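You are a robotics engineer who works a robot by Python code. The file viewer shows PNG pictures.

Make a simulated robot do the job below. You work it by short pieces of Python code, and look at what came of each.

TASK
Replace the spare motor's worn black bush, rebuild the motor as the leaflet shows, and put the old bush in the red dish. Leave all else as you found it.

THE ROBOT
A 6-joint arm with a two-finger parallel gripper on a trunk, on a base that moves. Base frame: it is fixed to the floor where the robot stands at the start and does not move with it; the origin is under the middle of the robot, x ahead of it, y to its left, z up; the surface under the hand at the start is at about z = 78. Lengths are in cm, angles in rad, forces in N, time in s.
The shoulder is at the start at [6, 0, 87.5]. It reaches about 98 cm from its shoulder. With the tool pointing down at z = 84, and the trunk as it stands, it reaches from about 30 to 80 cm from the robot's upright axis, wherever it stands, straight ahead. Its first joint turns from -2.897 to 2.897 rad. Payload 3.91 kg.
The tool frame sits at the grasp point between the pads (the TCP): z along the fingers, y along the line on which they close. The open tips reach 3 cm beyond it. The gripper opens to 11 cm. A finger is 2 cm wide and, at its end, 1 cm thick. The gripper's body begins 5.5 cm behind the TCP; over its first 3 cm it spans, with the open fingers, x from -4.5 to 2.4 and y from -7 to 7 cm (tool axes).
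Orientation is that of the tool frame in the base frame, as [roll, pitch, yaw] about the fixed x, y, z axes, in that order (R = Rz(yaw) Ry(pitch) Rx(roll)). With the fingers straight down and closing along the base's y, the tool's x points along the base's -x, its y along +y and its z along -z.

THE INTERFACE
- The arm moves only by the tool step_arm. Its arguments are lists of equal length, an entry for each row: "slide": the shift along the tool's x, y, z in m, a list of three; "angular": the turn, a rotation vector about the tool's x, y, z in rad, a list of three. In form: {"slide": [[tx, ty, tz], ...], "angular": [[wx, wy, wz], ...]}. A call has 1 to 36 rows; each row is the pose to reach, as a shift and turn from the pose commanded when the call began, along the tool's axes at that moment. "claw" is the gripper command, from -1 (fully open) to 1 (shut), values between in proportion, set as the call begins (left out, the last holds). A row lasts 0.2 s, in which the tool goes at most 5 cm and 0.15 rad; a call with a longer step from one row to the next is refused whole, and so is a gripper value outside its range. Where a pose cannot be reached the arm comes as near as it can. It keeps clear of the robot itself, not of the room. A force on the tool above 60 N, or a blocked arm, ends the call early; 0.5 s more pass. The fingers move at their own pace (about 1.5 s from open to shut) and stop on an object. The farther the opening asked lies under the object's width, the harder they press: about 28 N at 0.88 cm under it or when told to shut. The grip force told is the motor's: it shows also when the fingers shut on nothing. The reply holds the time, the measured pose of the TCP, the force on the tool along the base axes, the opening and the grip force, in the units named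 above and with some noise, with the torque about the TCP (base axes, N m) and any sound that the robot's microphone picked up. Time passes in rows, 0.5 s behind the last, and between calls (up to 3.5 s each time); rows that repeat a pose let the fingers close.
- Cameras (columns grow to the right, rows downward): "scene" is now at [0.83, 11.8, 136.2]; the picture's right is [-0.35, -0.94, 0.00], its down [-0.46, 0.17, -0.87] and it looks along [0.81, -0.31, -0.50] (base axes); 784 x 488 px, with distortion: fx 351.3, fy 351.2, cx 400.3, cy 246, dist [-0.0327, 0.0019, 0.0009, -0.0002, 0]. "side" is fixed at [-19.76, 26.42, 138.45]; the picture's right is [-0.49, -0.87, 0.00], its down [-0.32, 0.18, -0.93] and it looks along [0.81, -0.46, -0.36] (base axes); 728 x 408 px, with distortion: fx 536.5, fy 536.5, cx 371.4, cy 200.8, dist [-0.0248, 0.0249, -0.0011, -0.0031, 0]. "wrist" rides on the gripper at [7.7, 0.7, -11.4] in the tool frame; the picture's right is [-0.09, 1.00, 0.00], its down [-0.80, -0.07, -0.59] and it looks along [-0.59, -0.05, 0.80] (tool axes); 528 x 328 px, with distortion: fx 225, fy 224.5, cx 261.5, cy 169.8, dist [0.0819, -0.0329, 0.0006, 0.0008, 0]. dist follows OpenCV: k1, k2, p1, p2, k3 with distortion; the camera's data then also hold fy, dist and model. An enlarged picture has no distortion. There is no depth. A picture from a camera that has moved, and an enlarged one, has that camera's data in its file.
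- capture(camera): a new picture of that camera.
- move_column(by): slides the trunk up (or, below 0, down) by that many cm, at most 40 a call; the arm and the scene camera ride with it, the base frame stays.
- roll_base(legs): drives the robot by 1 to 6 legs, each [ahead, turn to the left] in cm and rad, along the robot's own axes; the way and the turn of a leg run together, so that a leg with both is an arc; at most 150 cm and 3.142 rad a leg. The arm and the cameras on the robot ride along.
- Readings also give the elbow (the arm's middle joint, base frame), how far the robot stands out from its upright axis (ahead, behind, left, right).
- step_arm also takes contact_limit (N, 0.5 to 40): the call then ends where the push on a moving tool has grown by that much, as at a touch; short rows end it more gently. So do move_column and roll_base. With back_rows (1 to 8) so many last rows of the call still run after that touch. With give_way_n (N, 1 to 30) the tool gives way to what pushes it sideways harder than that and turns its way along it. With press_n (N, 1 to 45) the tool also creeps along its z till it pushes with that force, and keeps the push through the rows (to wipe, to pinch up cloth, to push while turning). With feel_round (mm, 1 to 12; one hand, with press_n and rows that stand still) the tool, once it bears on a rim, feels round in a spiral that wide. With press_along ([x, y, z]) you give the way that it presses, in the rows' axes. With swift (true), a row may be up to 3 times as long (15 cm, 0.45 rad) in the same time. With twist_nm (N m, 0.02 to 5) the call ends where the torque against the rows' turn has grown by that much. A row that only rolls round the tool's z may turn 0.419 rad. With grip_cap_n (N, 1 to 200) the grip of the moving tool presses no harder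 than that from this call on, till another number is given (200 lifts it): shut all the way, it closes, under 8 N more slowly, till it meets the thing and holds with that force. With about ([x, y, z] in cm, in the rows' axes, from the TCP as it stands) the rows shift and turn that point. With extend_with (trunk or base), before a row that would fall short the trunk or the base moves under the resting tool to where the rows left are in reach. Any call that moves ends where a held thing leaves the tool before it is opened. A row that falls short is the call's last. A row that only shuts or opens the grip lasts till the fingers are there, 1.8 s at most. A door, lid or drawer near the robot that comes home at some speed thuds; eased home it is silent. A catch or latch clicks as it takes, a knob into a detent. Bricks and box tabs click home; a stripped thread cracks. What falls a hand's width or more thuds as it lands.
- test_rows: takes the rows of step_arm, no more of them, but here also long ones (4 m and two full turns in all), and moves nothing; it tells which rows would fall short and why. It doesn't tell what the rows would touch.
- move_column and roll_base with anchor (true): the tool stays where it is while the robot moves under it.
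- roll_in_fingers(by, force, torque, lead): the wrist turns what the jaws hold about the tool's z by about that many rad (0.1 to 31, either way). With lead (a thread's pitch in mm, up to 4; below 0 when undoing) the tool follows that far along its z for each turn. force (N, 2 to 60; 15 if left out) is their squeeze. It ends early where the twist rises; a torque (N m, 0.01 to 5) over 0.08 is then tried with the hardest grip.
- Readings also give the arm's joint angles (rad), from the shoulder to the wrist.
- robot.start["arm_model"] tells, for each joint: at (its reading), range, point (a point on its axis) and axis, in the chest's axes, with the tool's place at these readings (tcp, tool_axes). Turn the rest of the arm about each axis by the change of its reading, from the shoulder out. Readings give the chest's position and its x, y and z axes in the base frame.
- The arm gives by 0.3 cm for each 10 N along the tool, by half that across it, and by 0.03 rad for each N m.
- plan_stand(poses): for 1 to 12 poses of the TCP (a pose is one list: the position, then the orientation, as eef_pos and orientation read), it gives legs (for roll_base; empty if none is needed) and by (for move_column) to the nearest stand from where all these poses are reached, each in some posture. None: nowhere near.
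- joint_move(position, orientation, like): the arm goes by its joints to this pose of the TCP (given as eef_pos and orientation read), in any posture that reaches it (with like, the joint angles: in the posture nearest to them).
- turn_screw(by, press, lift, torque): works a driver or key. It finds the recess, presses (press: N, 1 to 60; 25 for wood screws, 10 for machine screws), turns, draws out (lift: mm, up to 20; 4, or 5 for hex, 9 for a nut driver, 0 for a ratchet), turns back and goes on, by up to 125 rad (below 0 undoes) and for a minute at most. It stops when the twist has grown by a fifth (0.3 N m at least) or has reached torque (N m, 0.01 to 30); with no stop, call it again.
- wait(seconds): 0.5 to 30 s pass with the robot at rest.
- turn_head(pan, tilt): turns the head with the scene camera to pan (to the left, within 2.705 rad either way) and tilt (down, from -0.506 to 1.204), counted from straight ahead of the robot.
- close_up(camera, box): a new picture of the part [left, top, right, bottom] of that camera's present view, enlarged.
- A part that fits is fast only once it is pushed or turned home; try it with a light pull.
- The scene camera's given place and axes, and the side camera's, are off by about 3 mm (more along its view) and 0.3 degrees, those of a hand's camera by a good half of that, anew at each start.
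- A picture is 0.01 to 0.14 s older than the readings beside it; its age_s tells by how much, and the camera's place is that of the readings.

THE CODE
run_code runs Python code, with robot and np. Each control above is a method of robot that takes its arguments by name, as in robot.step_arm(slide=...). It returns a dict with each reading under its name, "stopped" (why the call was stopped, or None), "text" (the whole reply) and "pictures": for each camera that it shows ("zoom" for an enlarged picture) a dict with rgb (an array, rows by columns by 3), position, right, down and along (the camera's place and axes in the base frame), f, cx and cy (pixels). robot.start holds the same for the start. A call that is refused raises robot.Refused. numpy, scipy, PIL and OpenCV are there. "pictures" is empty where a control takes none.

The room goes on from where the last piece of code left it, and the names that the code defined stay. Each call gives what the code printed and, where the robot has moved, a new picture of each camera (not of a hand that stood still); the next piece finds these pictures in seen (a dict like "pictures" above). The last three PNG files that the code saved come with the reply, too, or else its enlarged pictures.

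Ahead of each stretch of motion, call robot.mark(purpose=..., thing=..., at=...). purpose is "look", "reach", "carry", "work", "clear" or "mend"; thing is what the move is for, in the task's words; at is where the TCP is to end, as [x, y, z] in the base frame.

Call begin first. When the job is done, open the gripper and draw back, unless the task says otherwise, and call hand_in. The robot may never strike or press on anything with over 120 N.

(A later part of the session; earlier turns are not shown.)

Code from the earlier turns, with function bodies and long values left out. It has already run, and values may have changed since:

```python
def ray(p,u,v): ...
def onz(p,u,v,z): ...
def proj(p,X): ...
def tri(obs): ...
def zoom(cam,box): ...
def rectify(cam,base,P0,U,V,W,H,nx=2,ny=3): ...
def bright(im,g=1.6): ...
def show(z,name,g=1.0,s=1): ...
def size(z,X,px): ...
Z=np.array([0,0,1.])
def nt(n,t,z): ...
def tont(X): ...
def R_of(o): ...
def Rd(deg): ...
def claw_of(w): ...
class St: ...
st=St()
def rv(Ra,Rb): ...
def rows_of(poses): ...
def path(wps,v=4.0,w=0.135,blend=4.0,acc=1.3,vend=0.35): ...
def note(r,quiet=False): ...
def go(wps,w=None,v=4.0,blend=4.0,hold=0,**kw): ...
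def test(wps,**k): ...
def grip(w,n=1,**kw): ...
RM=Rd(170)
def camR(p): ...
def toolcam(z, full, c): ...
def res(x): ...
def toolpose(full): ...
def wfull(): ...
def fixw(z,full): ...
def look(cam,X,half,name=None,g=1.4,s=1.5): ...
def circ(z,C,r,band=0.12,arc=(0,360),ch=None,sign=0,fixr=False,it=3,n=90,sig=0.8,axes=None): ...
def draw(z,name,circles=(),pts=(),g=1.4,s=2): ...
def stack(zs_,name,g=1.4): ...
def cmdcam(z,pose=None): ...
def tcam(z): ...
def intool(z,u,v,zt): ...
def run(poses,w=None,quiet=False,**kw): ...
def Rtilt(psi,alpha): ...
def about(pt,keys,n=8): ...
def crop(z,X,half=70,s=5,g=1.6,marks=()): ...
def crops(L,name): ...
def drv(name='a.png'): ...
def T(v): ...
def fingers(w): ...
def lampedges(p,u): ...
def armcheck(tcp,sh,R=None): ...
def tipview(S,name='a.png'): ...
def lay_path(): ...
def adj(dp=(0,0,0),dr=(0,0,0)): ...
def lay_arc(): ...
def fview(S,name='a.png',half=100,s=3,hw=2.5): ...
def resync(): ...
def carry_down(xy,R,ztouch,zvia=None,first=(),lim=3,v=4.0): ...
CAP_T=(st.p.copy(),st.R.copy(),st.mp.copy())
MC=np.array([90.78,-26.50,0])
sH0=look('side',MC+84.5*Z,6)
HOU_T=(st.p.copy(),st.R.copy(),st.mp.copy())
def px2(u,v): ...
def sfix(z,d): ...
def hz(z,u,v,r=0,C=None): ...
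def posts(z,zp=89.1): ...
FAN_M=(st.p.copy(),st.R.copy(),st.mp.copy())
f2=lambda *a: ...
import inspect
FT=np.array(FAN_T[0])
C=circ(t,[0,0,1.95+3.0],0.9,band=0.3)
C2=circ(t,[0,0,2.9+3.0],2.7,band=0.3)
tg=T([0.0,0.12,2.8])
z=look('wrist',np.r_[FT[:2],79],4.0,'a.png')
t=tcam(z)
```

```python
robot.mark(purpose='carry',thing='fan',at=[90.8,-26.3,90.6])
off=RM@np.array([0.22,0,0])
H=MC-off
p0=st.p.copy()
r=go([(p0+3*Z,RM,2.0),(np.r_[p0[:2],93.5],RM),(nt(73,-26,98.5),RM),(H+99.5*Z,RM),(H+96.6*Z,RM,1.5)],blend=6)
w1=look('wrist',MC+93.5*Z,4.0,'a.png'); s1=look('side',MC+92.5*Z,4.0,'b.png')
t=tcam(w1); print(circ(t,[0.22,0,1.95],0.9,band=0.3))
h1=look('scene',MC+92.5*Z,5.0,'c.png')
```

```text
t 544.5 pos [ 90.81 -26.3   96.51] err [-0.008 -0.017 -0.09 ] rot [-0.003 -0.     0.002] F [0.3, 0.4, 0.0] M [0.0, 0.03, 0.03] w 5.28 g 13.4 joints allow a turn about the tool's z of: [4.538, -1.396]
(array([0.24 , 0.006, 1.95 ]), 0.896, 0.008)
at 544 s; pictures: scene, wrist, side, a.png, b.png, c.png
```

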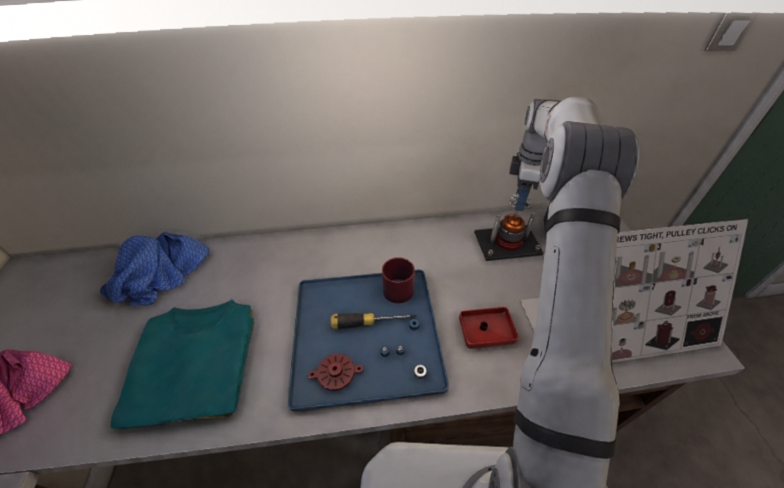

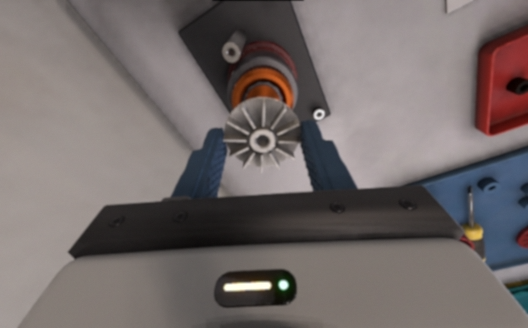

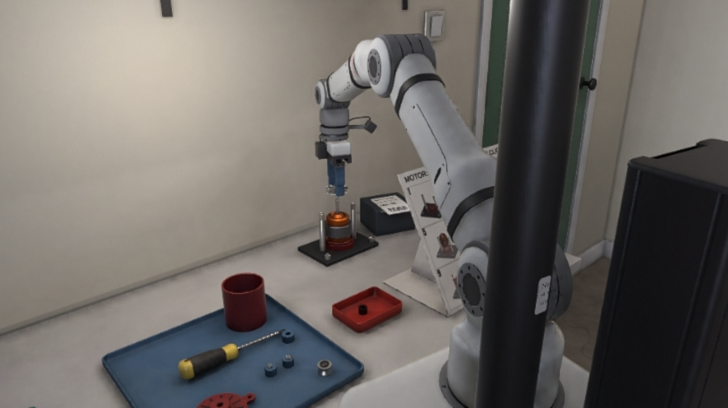

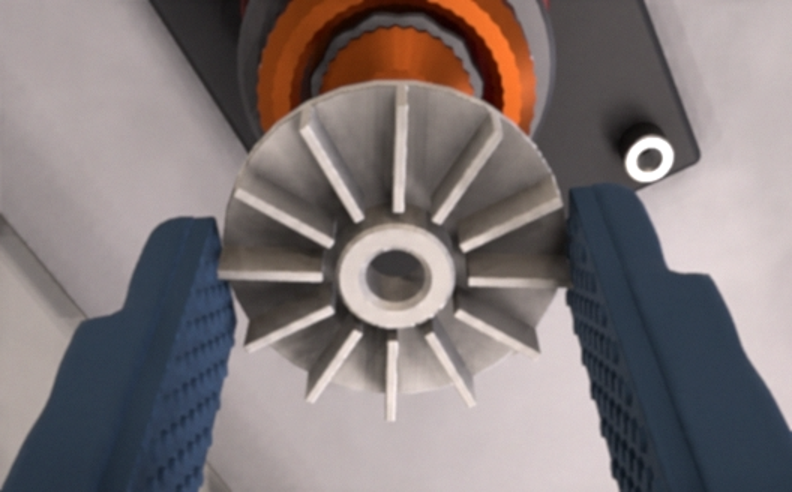

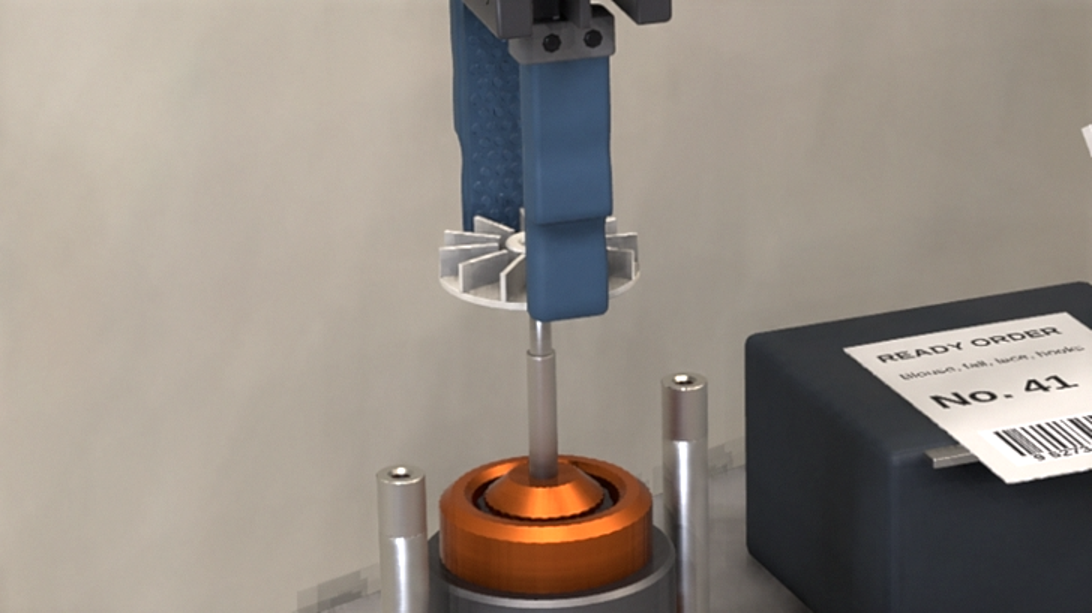

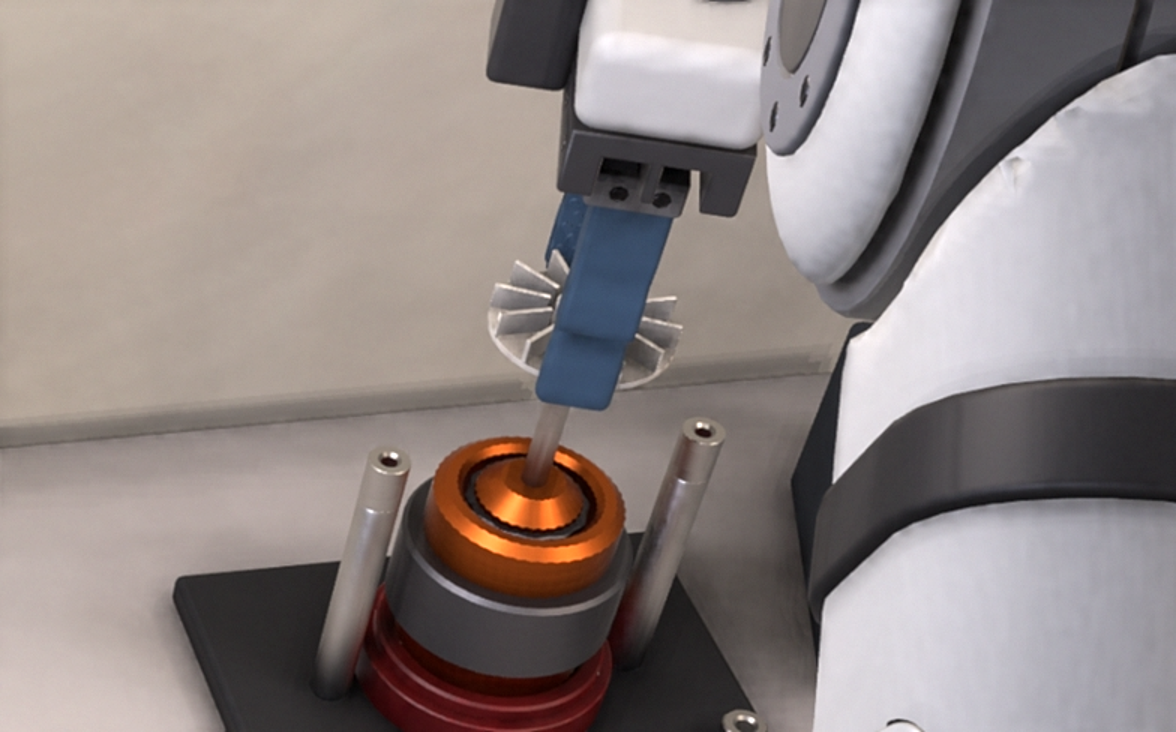

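```python
w2=look('wrist',MC+88*Z,7.0)
t=tcam(w2)
h=st.mp[2]
print('stator top',circ(t,[0.2,0,h-86.6],2.95,band=0.25,arc=(-80,80)))
print('core',circ(t,[0.2,0,h-84.6],3.53,band=0.25,arc=(-80,80)))
print('rotor',circ(t,[0.2,0,h-86.4],1.85,band=0.2,arc=(-60,60)))
try: print(posts(w2))
except Exception as e: print(e)
draw(t,'a.png')
```

```text
stator top (array([0.067, 0.041, 9.91 ]), 2.989, 0.0099)
core (array([ 0.046, -0.045, 11.91 ]), 3.564, 0.0222)
rotor (array([-0.089,  0.025, 10.11 ]), 2.295, 0.0068)
(array([ 90.653, -26.513,  88.908]), ((0.477, 0.0794), (0.66, 0.0068)))
at 544 s; pictures: a.png
```

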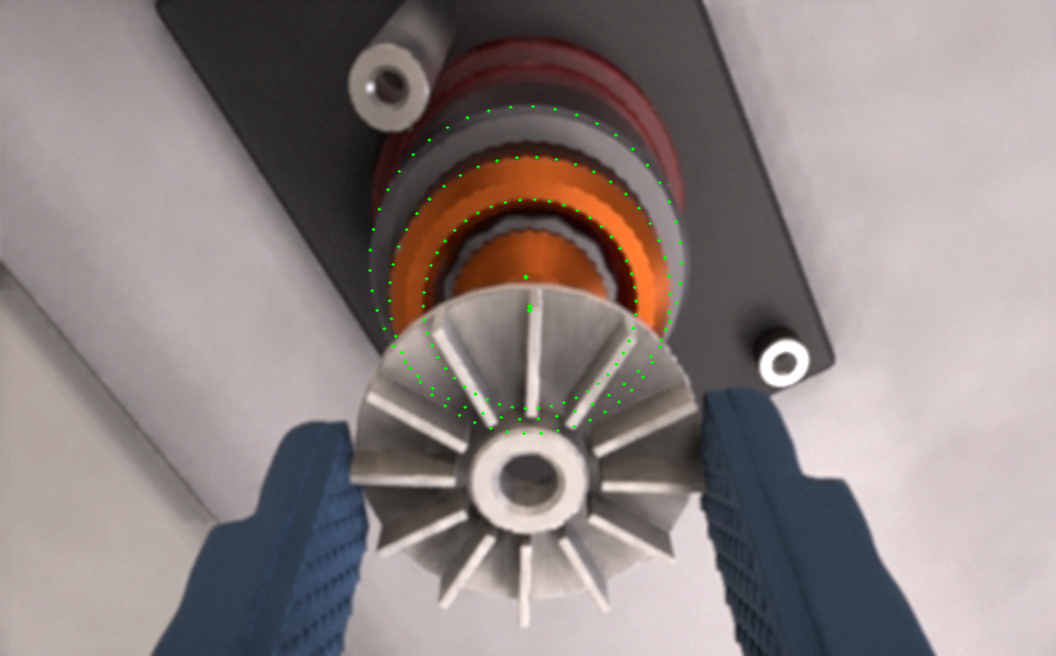

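```python
tg=T([0,0.03,0]); tg[2]=90.1
r=go([(np.r_[tg[:2],93.5],RM,0.45),(np.r_[tg[:2],91.2],RM,0.5),(tg,RM,0.2)],contact_limit=3,blend=0.1)
w1=look('wrist',MC+88.5*Z,4.0,'a.png'); s1=look('side',MC+88.5*Z,4.0,'b.png')
t=tcam(w1); print(circ(t,[0.22,0,1.95],0.9,band=0.3))
print(FAN_M if 'FAN_M' in globals() else None)
```

```text
t 548.4 pos [ 90.75 -26.17  90.72] err [-0.039  0.108  0.003] rot [-0.003 -0.     0.002] F [-0.2, 0.4, 1.3] M [0.02, 0.02, -0.01] w 5.28 g 13.2 joints allow a turn about the tool's z of: [4.538, -1.396] stopped in row 17: the force on the tool changed by as much as was asked; the commanded pose now lies on the row's line, as far along as the tool got
cmd now [ 90.789 -26.278  90.717]
(array([ 0.241, -0.004,  1.95 ]), 0.902, 0.0058)
(array([ 90.78, -26.5 ,  90.55]), array([[-0.174, -0.985,  0.   ],
       [-0.985,  0.174,  0.   ],
       [-0.   ,  0.   , -1.   ]]), array([ 90.64, -26.39,  90.58]))
at 548 s; pictures: scene, wrist, side, a.png, b.png
```

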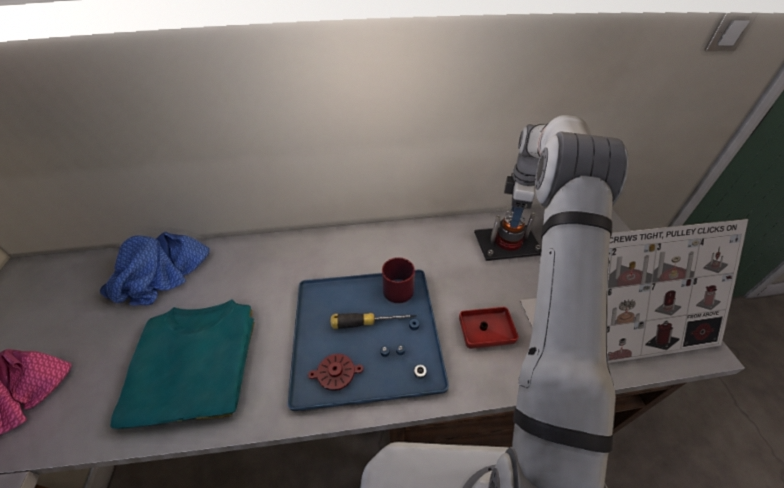

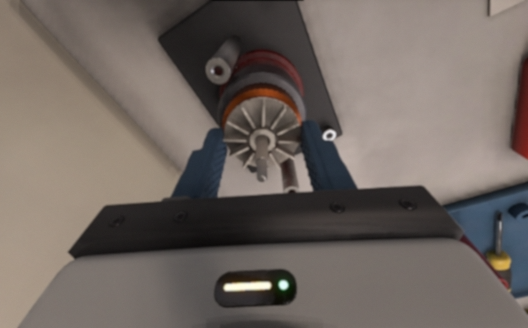

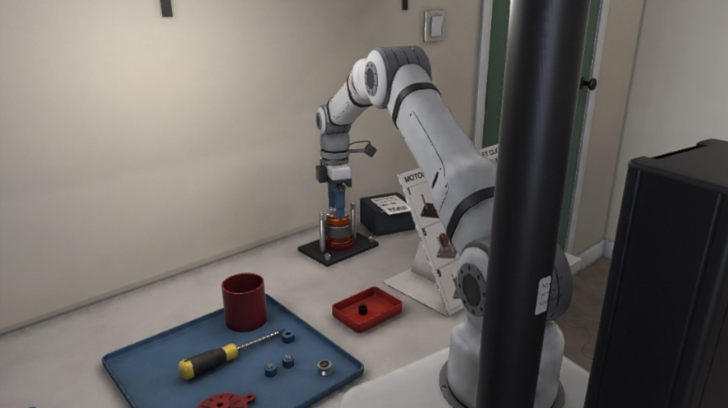

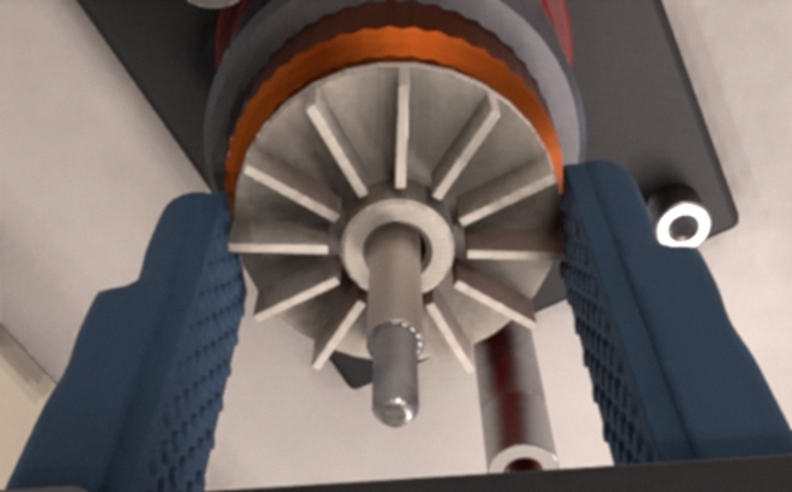

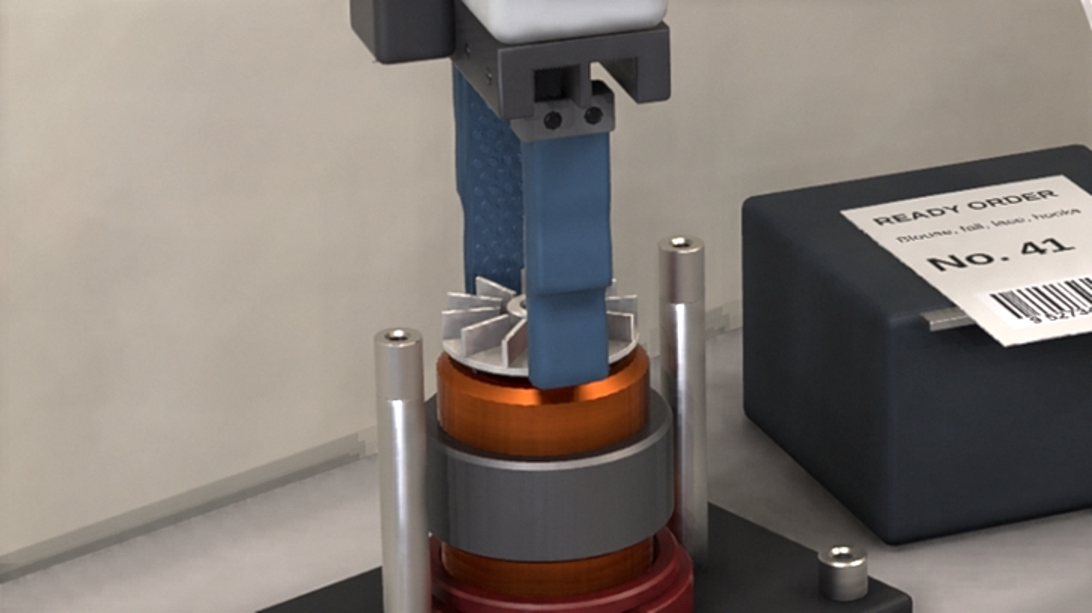

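```python
robot.mark(purpose='clear',thing='fan',at=[90.8,-26.3,98])
grip(6.5,n=2,grip_cap_n=200)
HT=np.array(HOU_T[0]); p0=st.p.copy()
ps=path([(np.r_[p0[:2],96.0],RM,2.5),(np.r_[p0[:2],100],RM),(nt(73,-28,98.5),RM),(np.r_[HT[:2],96],RM),(np.r_[HT[:2],90.6],RM,2.0)],blend=5)
k=next(i for i,(p,R) in enumerate(ps) if p[2]>96.5)
print(k,len(ps))
r=run(ps[:],w=6.5) if False else None
robot.mark(purpose='reach',thing='housing',at=list(HT))
r=run(ps,w=9.6)
w1=look('wrist',np.r_[HT[:2],85],7.0); t=tcam(w1)
print(circ(t,[0,0,st.mp[2]-86.7],4.0,band=0.25)); print(circ(t,[0,0,st.mp[2]-86.7],3.575,band=0.2)); draw(t,'a.png',s=1.5)
s1=look('side',MC+88.5*Z,4.0,'b.png')
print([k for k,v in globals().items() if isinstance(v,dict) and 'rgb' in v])
```

```text
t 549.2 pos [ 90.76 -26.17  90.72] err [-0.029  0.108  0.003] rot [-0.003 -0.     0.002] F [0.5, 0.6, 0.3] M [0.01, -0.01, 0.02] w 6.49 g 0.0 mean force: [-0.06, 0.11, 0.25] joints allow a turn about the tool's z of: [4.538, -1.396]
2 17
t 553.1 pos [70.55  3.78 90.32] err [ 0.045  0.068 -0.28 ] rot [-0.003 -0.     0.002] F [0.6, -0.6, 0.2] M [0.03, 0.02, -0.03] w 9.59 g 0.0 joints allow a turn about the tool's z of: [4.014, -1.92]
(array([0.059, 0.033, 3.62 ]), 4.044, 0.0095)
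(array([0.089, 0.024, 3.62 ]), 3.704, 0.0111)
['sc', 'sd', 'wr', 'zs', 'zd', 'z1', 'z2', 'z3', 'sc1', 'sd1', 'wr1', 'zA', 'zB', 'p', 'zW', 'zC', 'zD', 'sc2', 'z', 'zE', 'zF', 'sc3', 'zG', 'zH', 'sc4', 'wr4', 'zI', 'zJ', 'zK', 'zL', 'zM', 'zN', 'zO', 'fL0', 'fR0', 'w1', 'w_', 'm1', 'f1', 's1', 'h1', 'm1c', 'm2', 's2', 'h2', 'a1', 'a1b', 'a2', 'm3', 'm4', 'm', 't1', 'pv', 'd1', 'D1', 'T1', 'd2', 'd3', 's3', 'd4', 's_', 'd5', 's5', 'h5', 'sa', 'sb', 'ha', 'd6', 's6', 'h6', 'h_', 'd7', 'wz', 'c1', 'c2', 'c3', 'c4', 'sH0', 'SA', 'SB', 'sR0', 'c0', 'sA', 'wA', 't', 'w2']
at 553 s; pictures: scene, wrist, side, a.png, b.png
```

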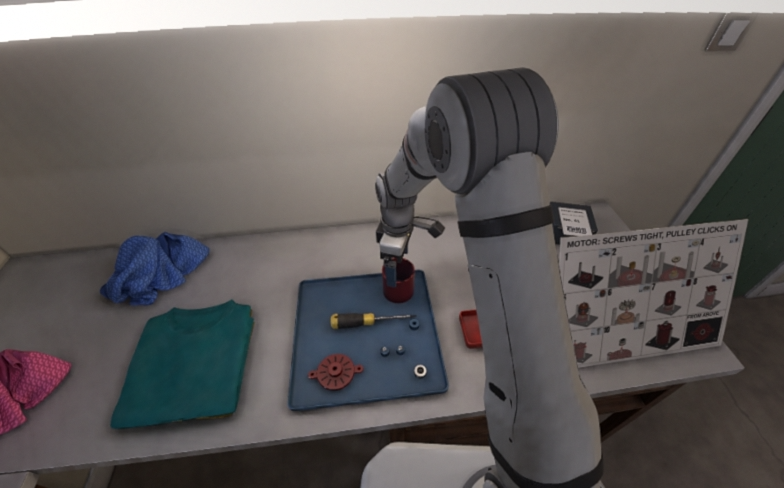

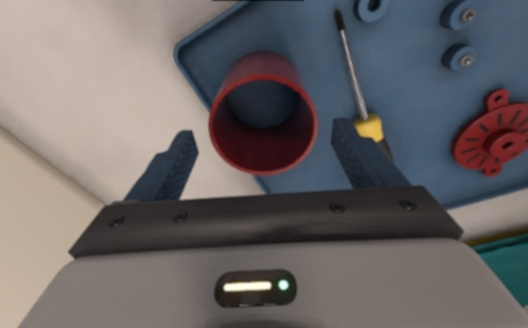

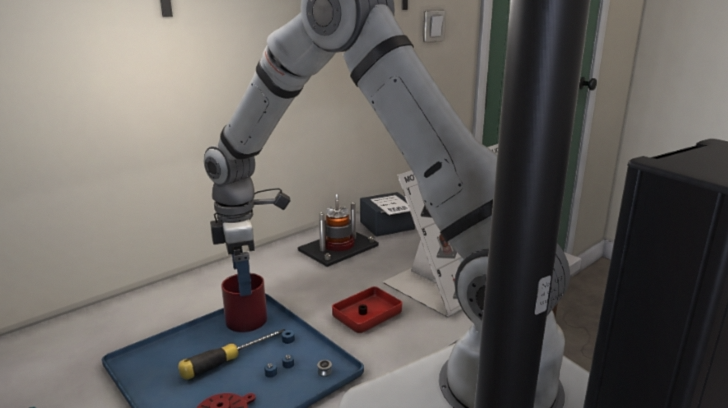

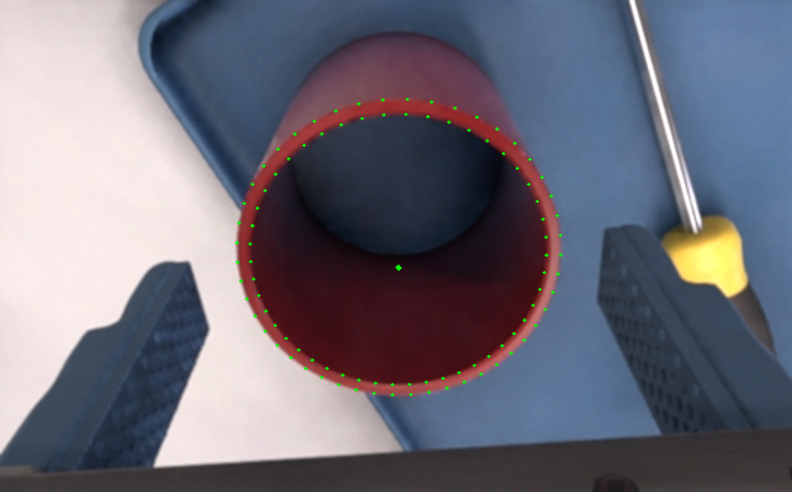

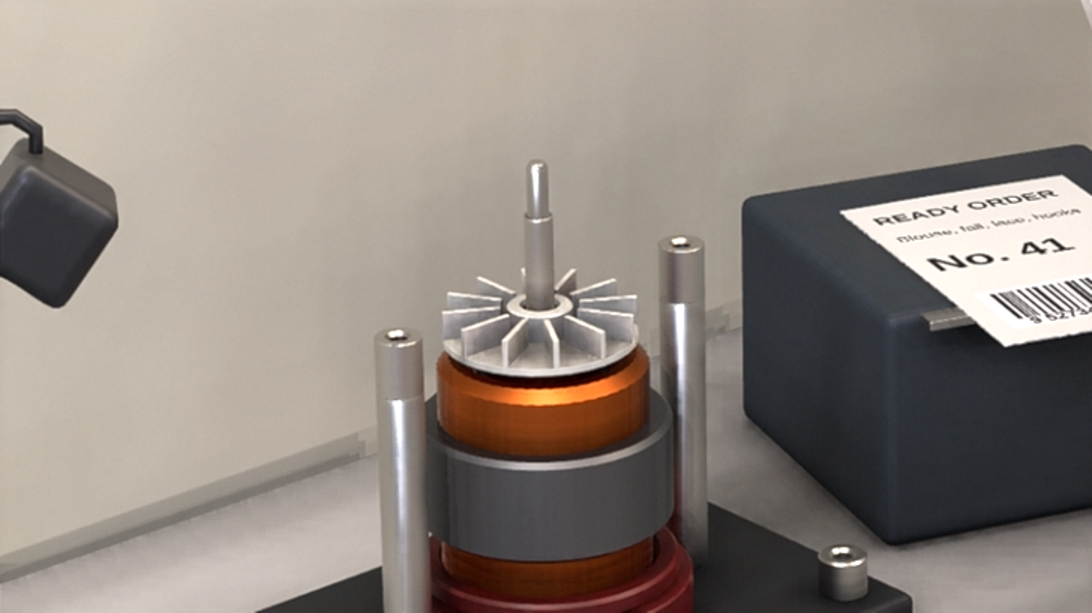

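```python
tg=T([0.1,0.03,3.85])
r=go([(tg,RM,1.2)],contact_limit=5)
r=grip(0,n=2)
w1=look('wrist',np.r_[HT[:2],86],7.5); t=tcam(w1)
print(circ(t,[0,0,st.mp[2]-86.75],4.0,band=0.2,arc=(-110,110))); print(circ(t,[0,0,st.mp[2]-86.75],3.67,band=0.15,arc=(-110,110))); draw(t,'a.png',s=1.5)
```

```text
t 555.1 pos [70.33  3.58 86.42] err [-0.128 -0.039 -0.33 ] rot [-0.003 -0.     0.002] F [-0.1, -0.5, -0.1] M [0.01, 0.01, 0.01] w 9.59 g 0.1 joints allow a turn about the tool's z of: [4.014, -1.92]
t 556.4 pos [70.35  3.6  86.42] err [-0.108 -0.019 -0.33 ] rot [-0.003 -0.     0.002] F [-0.2, 0.1, 0.7] M [0.01, -0.01, 0.03] w 7.94 g 28.2 mean force: [-0.27, 0.07, 0.42] joints allow a turn about the tool's z of: [4.014, -1.92]
(array([-0.103, -0.03 , -0.33 ]), 4.05, 0.0153)
(array([-0.029, -0.016, -0.33 ]), 3.695, 0.012)
at 556 s; pictures: scene, wrist, side, a.png
```

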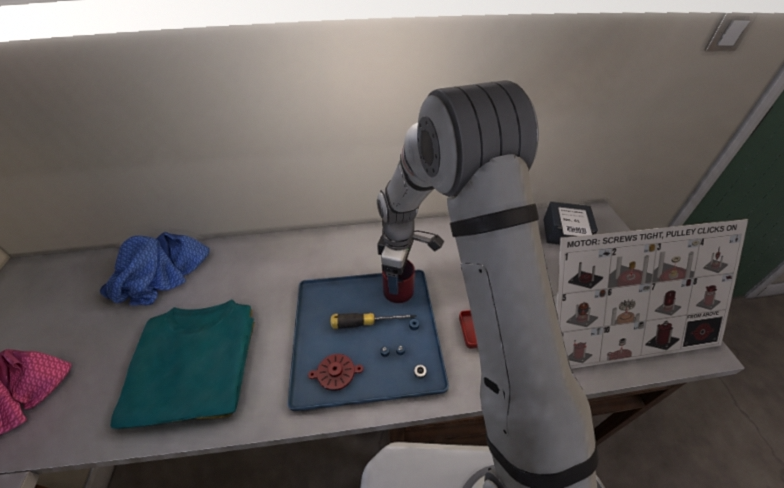

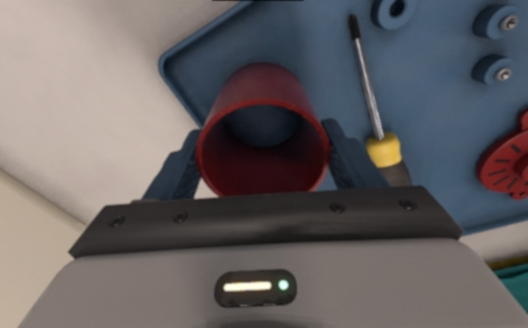

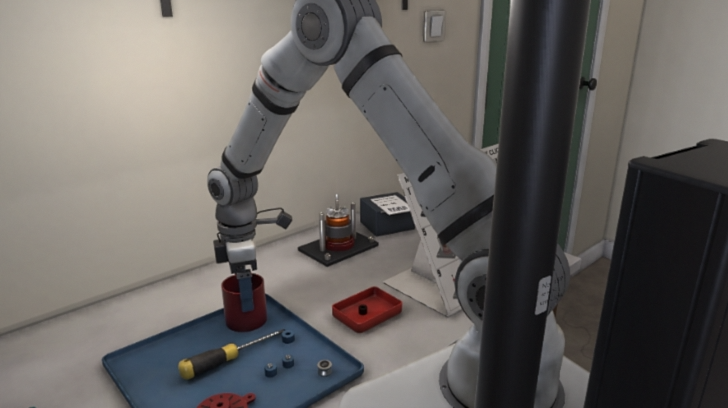

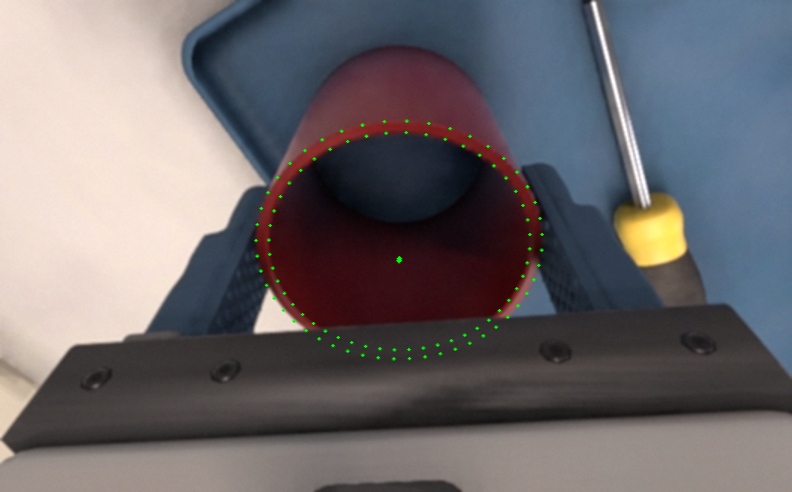

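```python
robot.mark(purpose='carry',thing='housing',at=[90.78,-26.5,88.7])
p0=st.p.copy()
r=go([(p0+4*Z,RM,2.0),(np.r_[p0[:2],97],RM),(nt(75,-28,103),RM),(MC+104*Z,RM),(MC+97.9*Z,RM,1.5)],blend=4)
w1=look('wrist',MC+92*Z,9.0); s1=look('side',MC+90*Z,9.0,'b.png')
t=tcam(w1)
print('top',circ(t,[0,0,-0.45],4.0,band=0.2,arc=(-110,110)))
print('bot',circ(t,[0,0,8.05],4.0,band=0.25,arc=(-50,50),fixr=True))
print('bot in',circ(t,[0,0,8.05],3.65,band=0.25,arc=(120,240),fixr=True))
draw(t,'a.png',s=2)
```

```text
t 560.5 pos [ 90.77 -26.32  97.87] err [-0.01  0.18 -0.03] rot [-0.004  0.003  0.002] F [-0.4, -0.9, -1.8] M [-0.04, 0.0, -0.02] w 7.94 g 27.7 joints allow a turn about the tool's z of: [4.538, -1.396]
top (array([ 0.019, -0.018, -0.45 ]), 3.985, 0.0089)
bot (array([-0.009, -0.015,  8.05 ]), 4.0, 0.017)
bot in (array([-0.161, -0.024,  8.05 ]), 3.65, 0.0172)
at 561 s; pictures: scene, wrist, side, b.png, a.png
```

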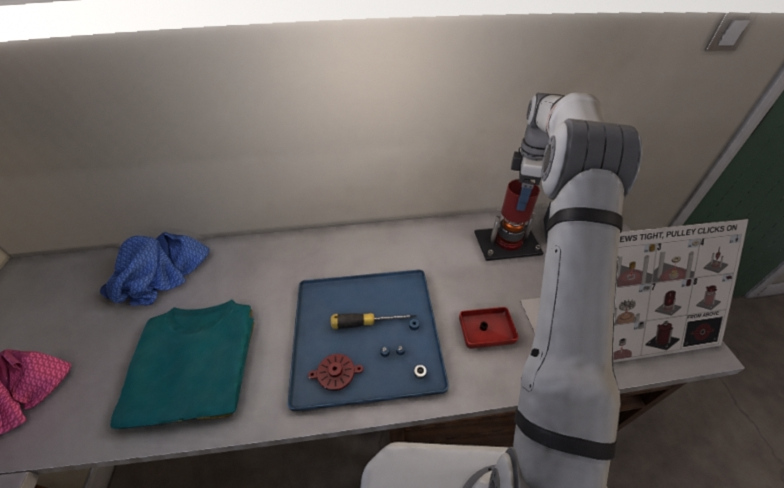

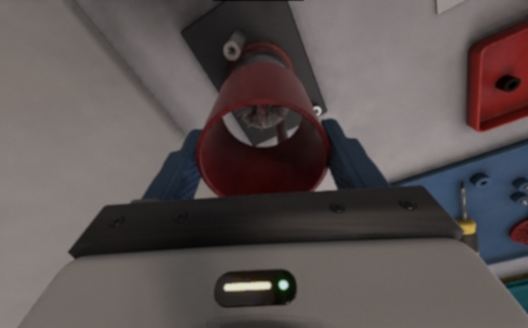

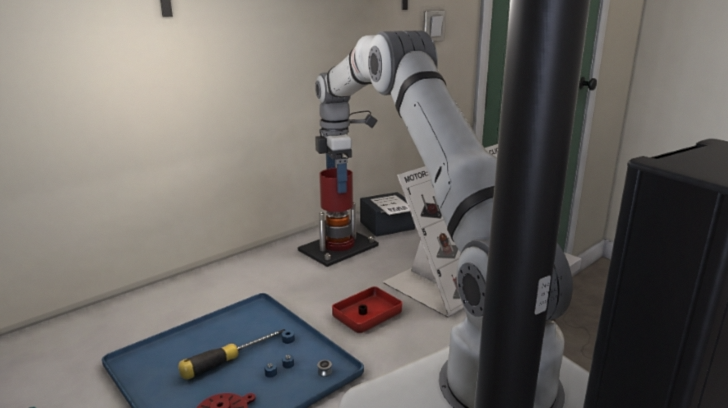

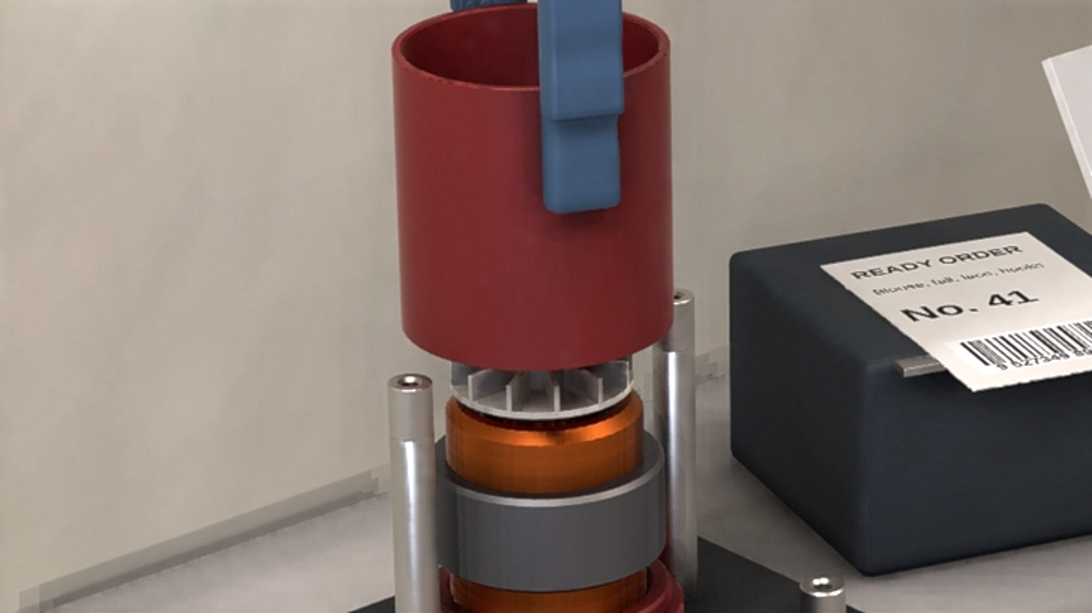

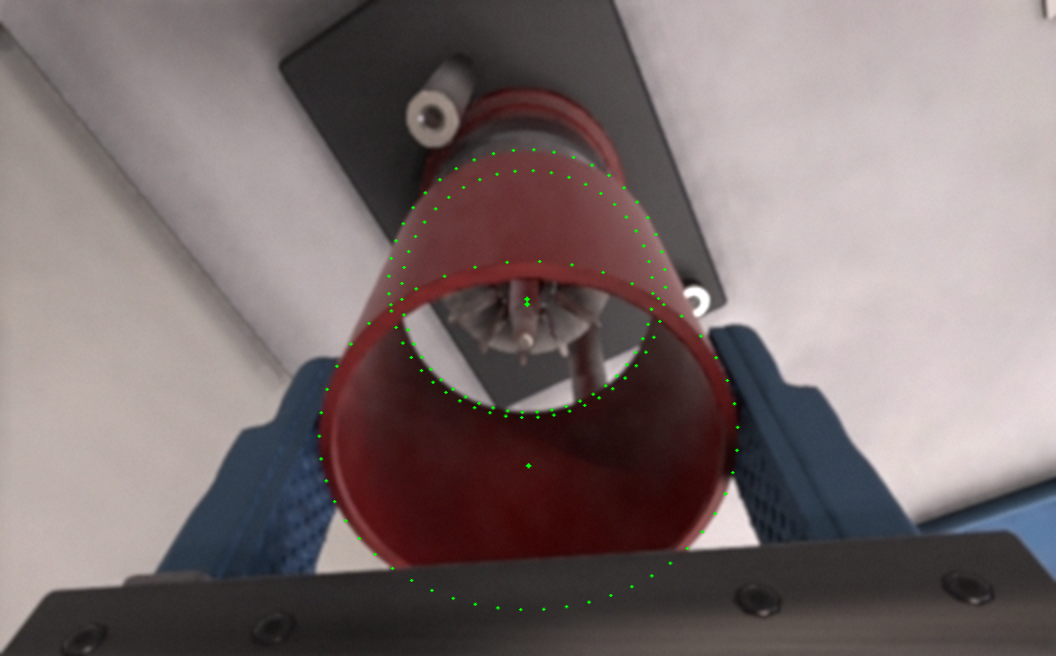

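```python
s1=look('side',MC+86*Z,7.0)
tx=RM[:,0]; ty=RM[:,1]
vd=MC[:2]-s1['position'][:2]; vd/=np.linalg.norm(vd); lat=np.array([vd[1],-vd[0],0]); print('lat',lat,'tx',tx)
a0=np.degrees(np.arctan2(lat[1],lat[0]))
def latfit(z,zz,r,arcs,band=0.25,fixr=False):
    C,rr,e=circ(z,MC+zz*Z,r,band=band,arc=[(a0+a,a0+b) for a,b in arcs],fixr=fixr); return round((C-MC)@lat,3),round((C-MC)[:2]@vd,3),rr,e
print('hous bot',latfit(s1,89.8,4.0,[(-180,0)]))
print('fan',latfit(s1,87.65,2.7,[(-180,0)]))
print('core bot',latfit(s1,82.2,3.53,[(-150,-5)],fixr=True))
print('core top',latfit(s1,84.9,3.53,[(-150,-5)],fixr=True))
print('shoulder',latfit(s1,80.68,4.0,[(-130,0)],fixr=True))
print('base bot',latfit(s1,79.2,4.0,[(-130,0)],fixr=True,band=0.4))
draw(s1,'b.png',s=1.8)
t=tcam(w1); h=st.mp[2]
print('shoulder',circ(t,[0,0,h-80.68],4.0,band=0.3,arc=[(-8,70),(-85,-55)],fixr=True))
print('core',circ(t,[0,0,h-84.9],3.53,band=0.3,arc=(-35,40),fixr=True))
print('fan',circ(t,[0,0,h-87.7],2.7,band=0.3,arc=(120,240),fixr=True))
draw(t,'a.png',s=2.5)
```

```text
lat [-0.432 -0.902  0.   ] tx [-0.174 -0.985  0.   ]
hous bot (np.float64(-0.201), np.float64(-0.373), 4.025, 0.0193)
fan (np.float64(-0.173), np.float64(-0.235), 2.657, 0.0194)
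core bot (np.float64(-0.255), np.float64(0.002), 3.53, 0.0772)
core top (np.float64(0.364), np.float64(0.351), 3.53, 0.0433)
shoulder (np.float64(-0.022), np.float64(-0.168), 4.0, 0.0334)
base bot (np.float64(-0.097), np.float64(-0.019), 4.0, 0.0249)
shoulder (array([ 0.158, -0.148, 17.19 ]), 4.0, 0.0183)
core (array([ 0.063, -0.1  , 12.97 ]), 3.53, 0.0304)
fan (array([-0.095, -0.026, 10.17 ]), 2.7, 0.0243)
at 561 s; pictures: b.png, a.png
```

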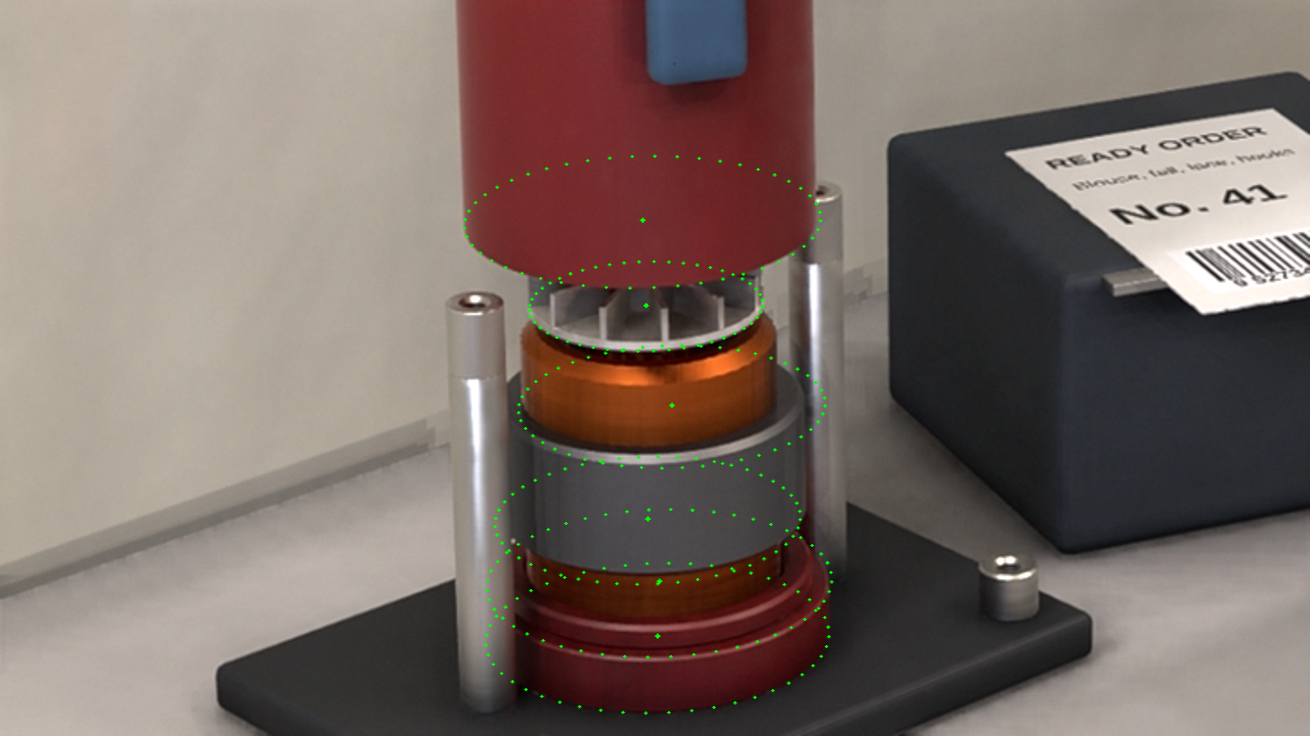

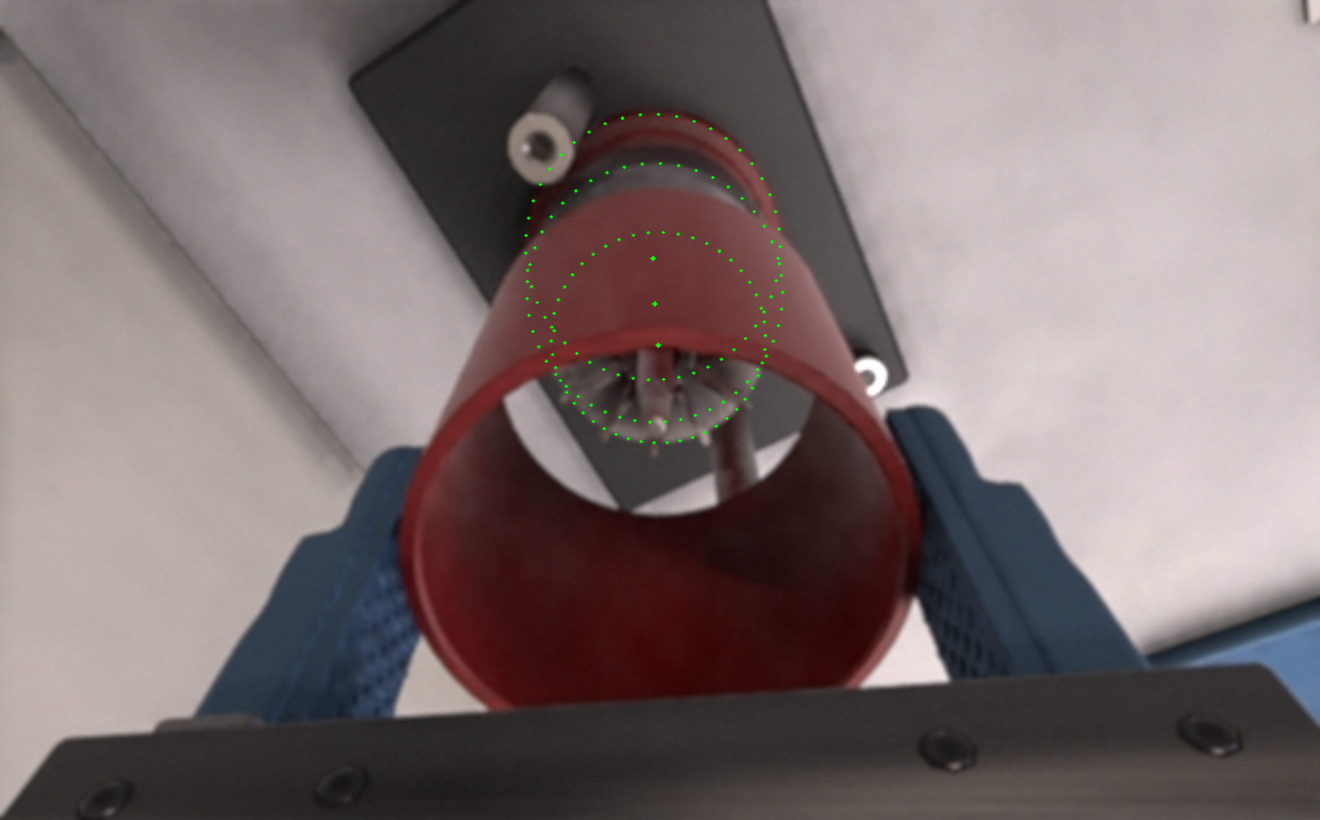

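```python
tg=T([0.07,-0.04,0]); 
r=go([(np.r_[tg[:2],96.5],RM,0.5),(np.r_[tg[:2],93.6],RM,0.5),(np.r_[tg[:2],92.2],RM,0.3),(np.r_[tg[:2],89.9],RM,0.5),(np.r_[tg[:2],88.2],RM,0.22)],contact_limit=5,blend=0.3)
s1=look('side',MC+84.5*Z,6,'b.png'); show(sH0,'c.png',1.4,1.5)
w1=look('wrist',MC+88*Z,8.0,'a.png')
```

```text
t 566.3 pos [ 90.85 -26.45  88.75] err [0.043 0.126 0.005] rot [-0.005  0.002  0.002] F [0.2, -1.8, 0.3] M [0.04, -0.04, 0.0] w 7.94 g 28.1 joints allow a turn about the tool's z of: [4.538, -1.396] stopped in row 26: the force on the tool changed by as much as was asked; the commanded pose now lies on the row's line, as far along as the tool got
cmd now [ 90.807 -26.576  88.745]
at 566 s; pictures: scene, wrist, side, b.png, c.png, a.png
```

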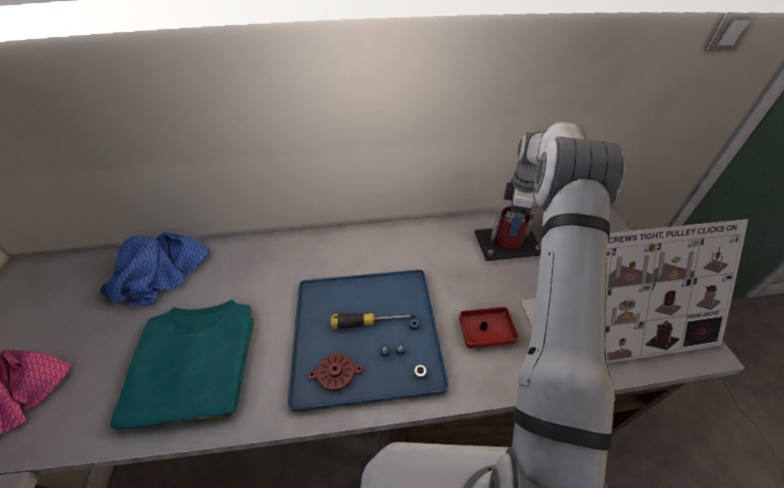

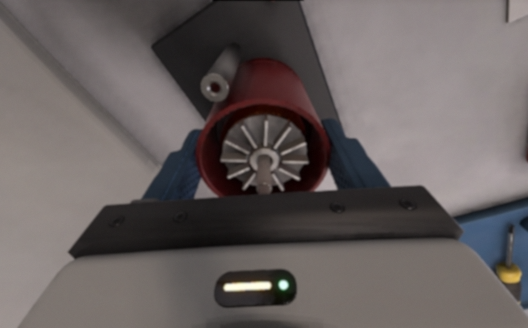

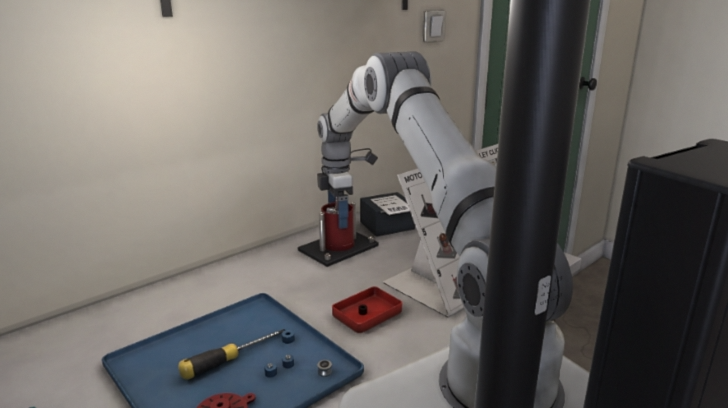

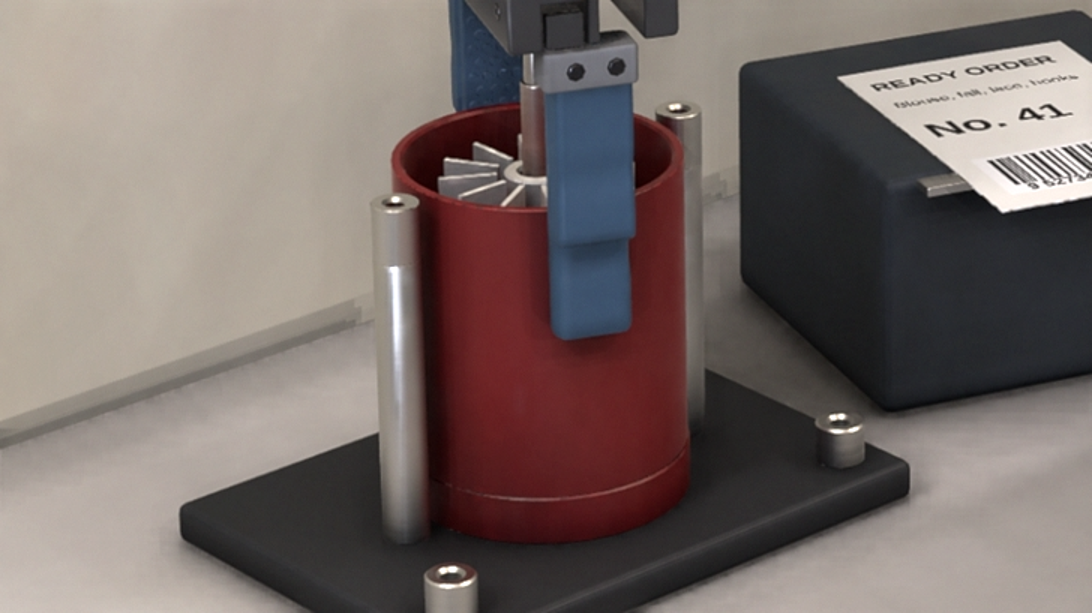

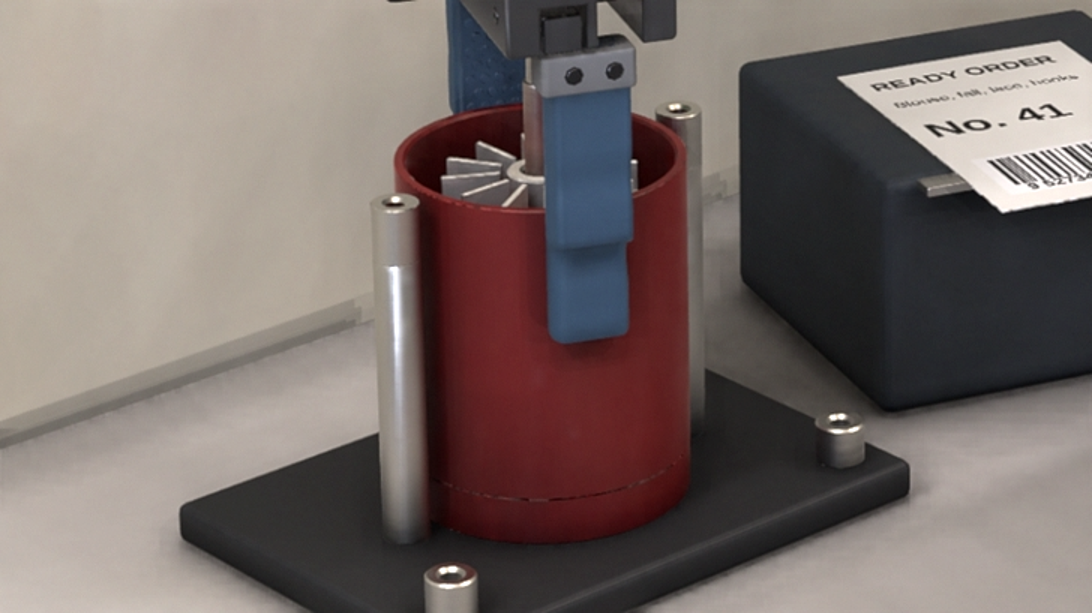

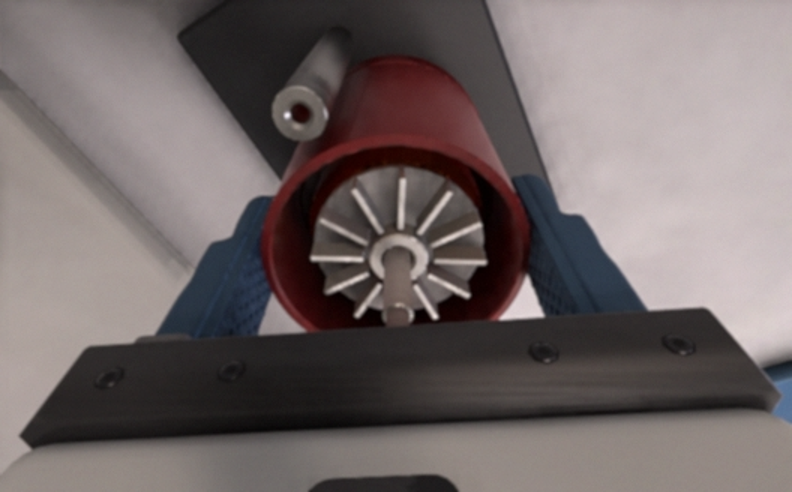

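```python
robot.mark(purpose='clear',thing='housing',at=[90.8,-26.5,98])
grip(9.4,n=2)
CT=np.array(CAP_T[0]); p0=st.p.copy()
r=go([(np.r_[p0[:2],94.0],RM,2.5),(np.r_[p0[:2],100],RM),(nt(72,-27,97),RM)],blend=3,) if False else None
ps=path([(np.r_[p0[:2],95.0],RM,2.5),(np.r_[p0[:2],100.5],RM),(nt(71,-26,97),RM),(np.r_[CT[:2],92],RM),(np.r_[CT[:2],85.6],RM,2.0)],blend=5)
for p,R in ps: print(np.round(tont(p),1),end=' ')
```

```text
t 567.3 pos [ 90.73 -26.49  88.64] err [-0.077  0.086 -0.105] rot [-0.004  0.003  0.002] F [-0.4, -0.3, 0.2] M [0.02, -0.03, -0.01] w 9.44 g 0.0 mean force: [-0.29, -0.42, -0.32] joints allow a turn about the tool's z of: [4.538, -1.396]
[ 81.6 -47.8  90. ] [ 81.6 -47.8  92.3] [ 81.6 -47.8  94.8] [ 81.6 -47.8  97.8] [ 80.6 -45.8 100.2] [ 78.9 -42.2  99.6] [ 77.2 -38.7  99. ] [ 75.5 -35.2  98.5] [ 73.8 -31.7  97.9] [ 72.  -28.2  97.3] [ 70.  -24.8  96.8] [ 67.7 -21.6  96.2] [ 65.4 -18.4  95.7] [ 63.1 -15.3  95.2] [ 60.7 -12.1  94.6] [58.4 -9.  94.1] [56.1 -5.8 93.5] [53.7 -2.7 93. ] [51.6  0.1 92.5] [50.1  2.1 91.7] [49.6  2.9 90. ] [49.5  3.  88.1] [49.5  3.  86.4] [49.5  3.  85.6]
at 567 s; pictures: scene, wrist, side
```

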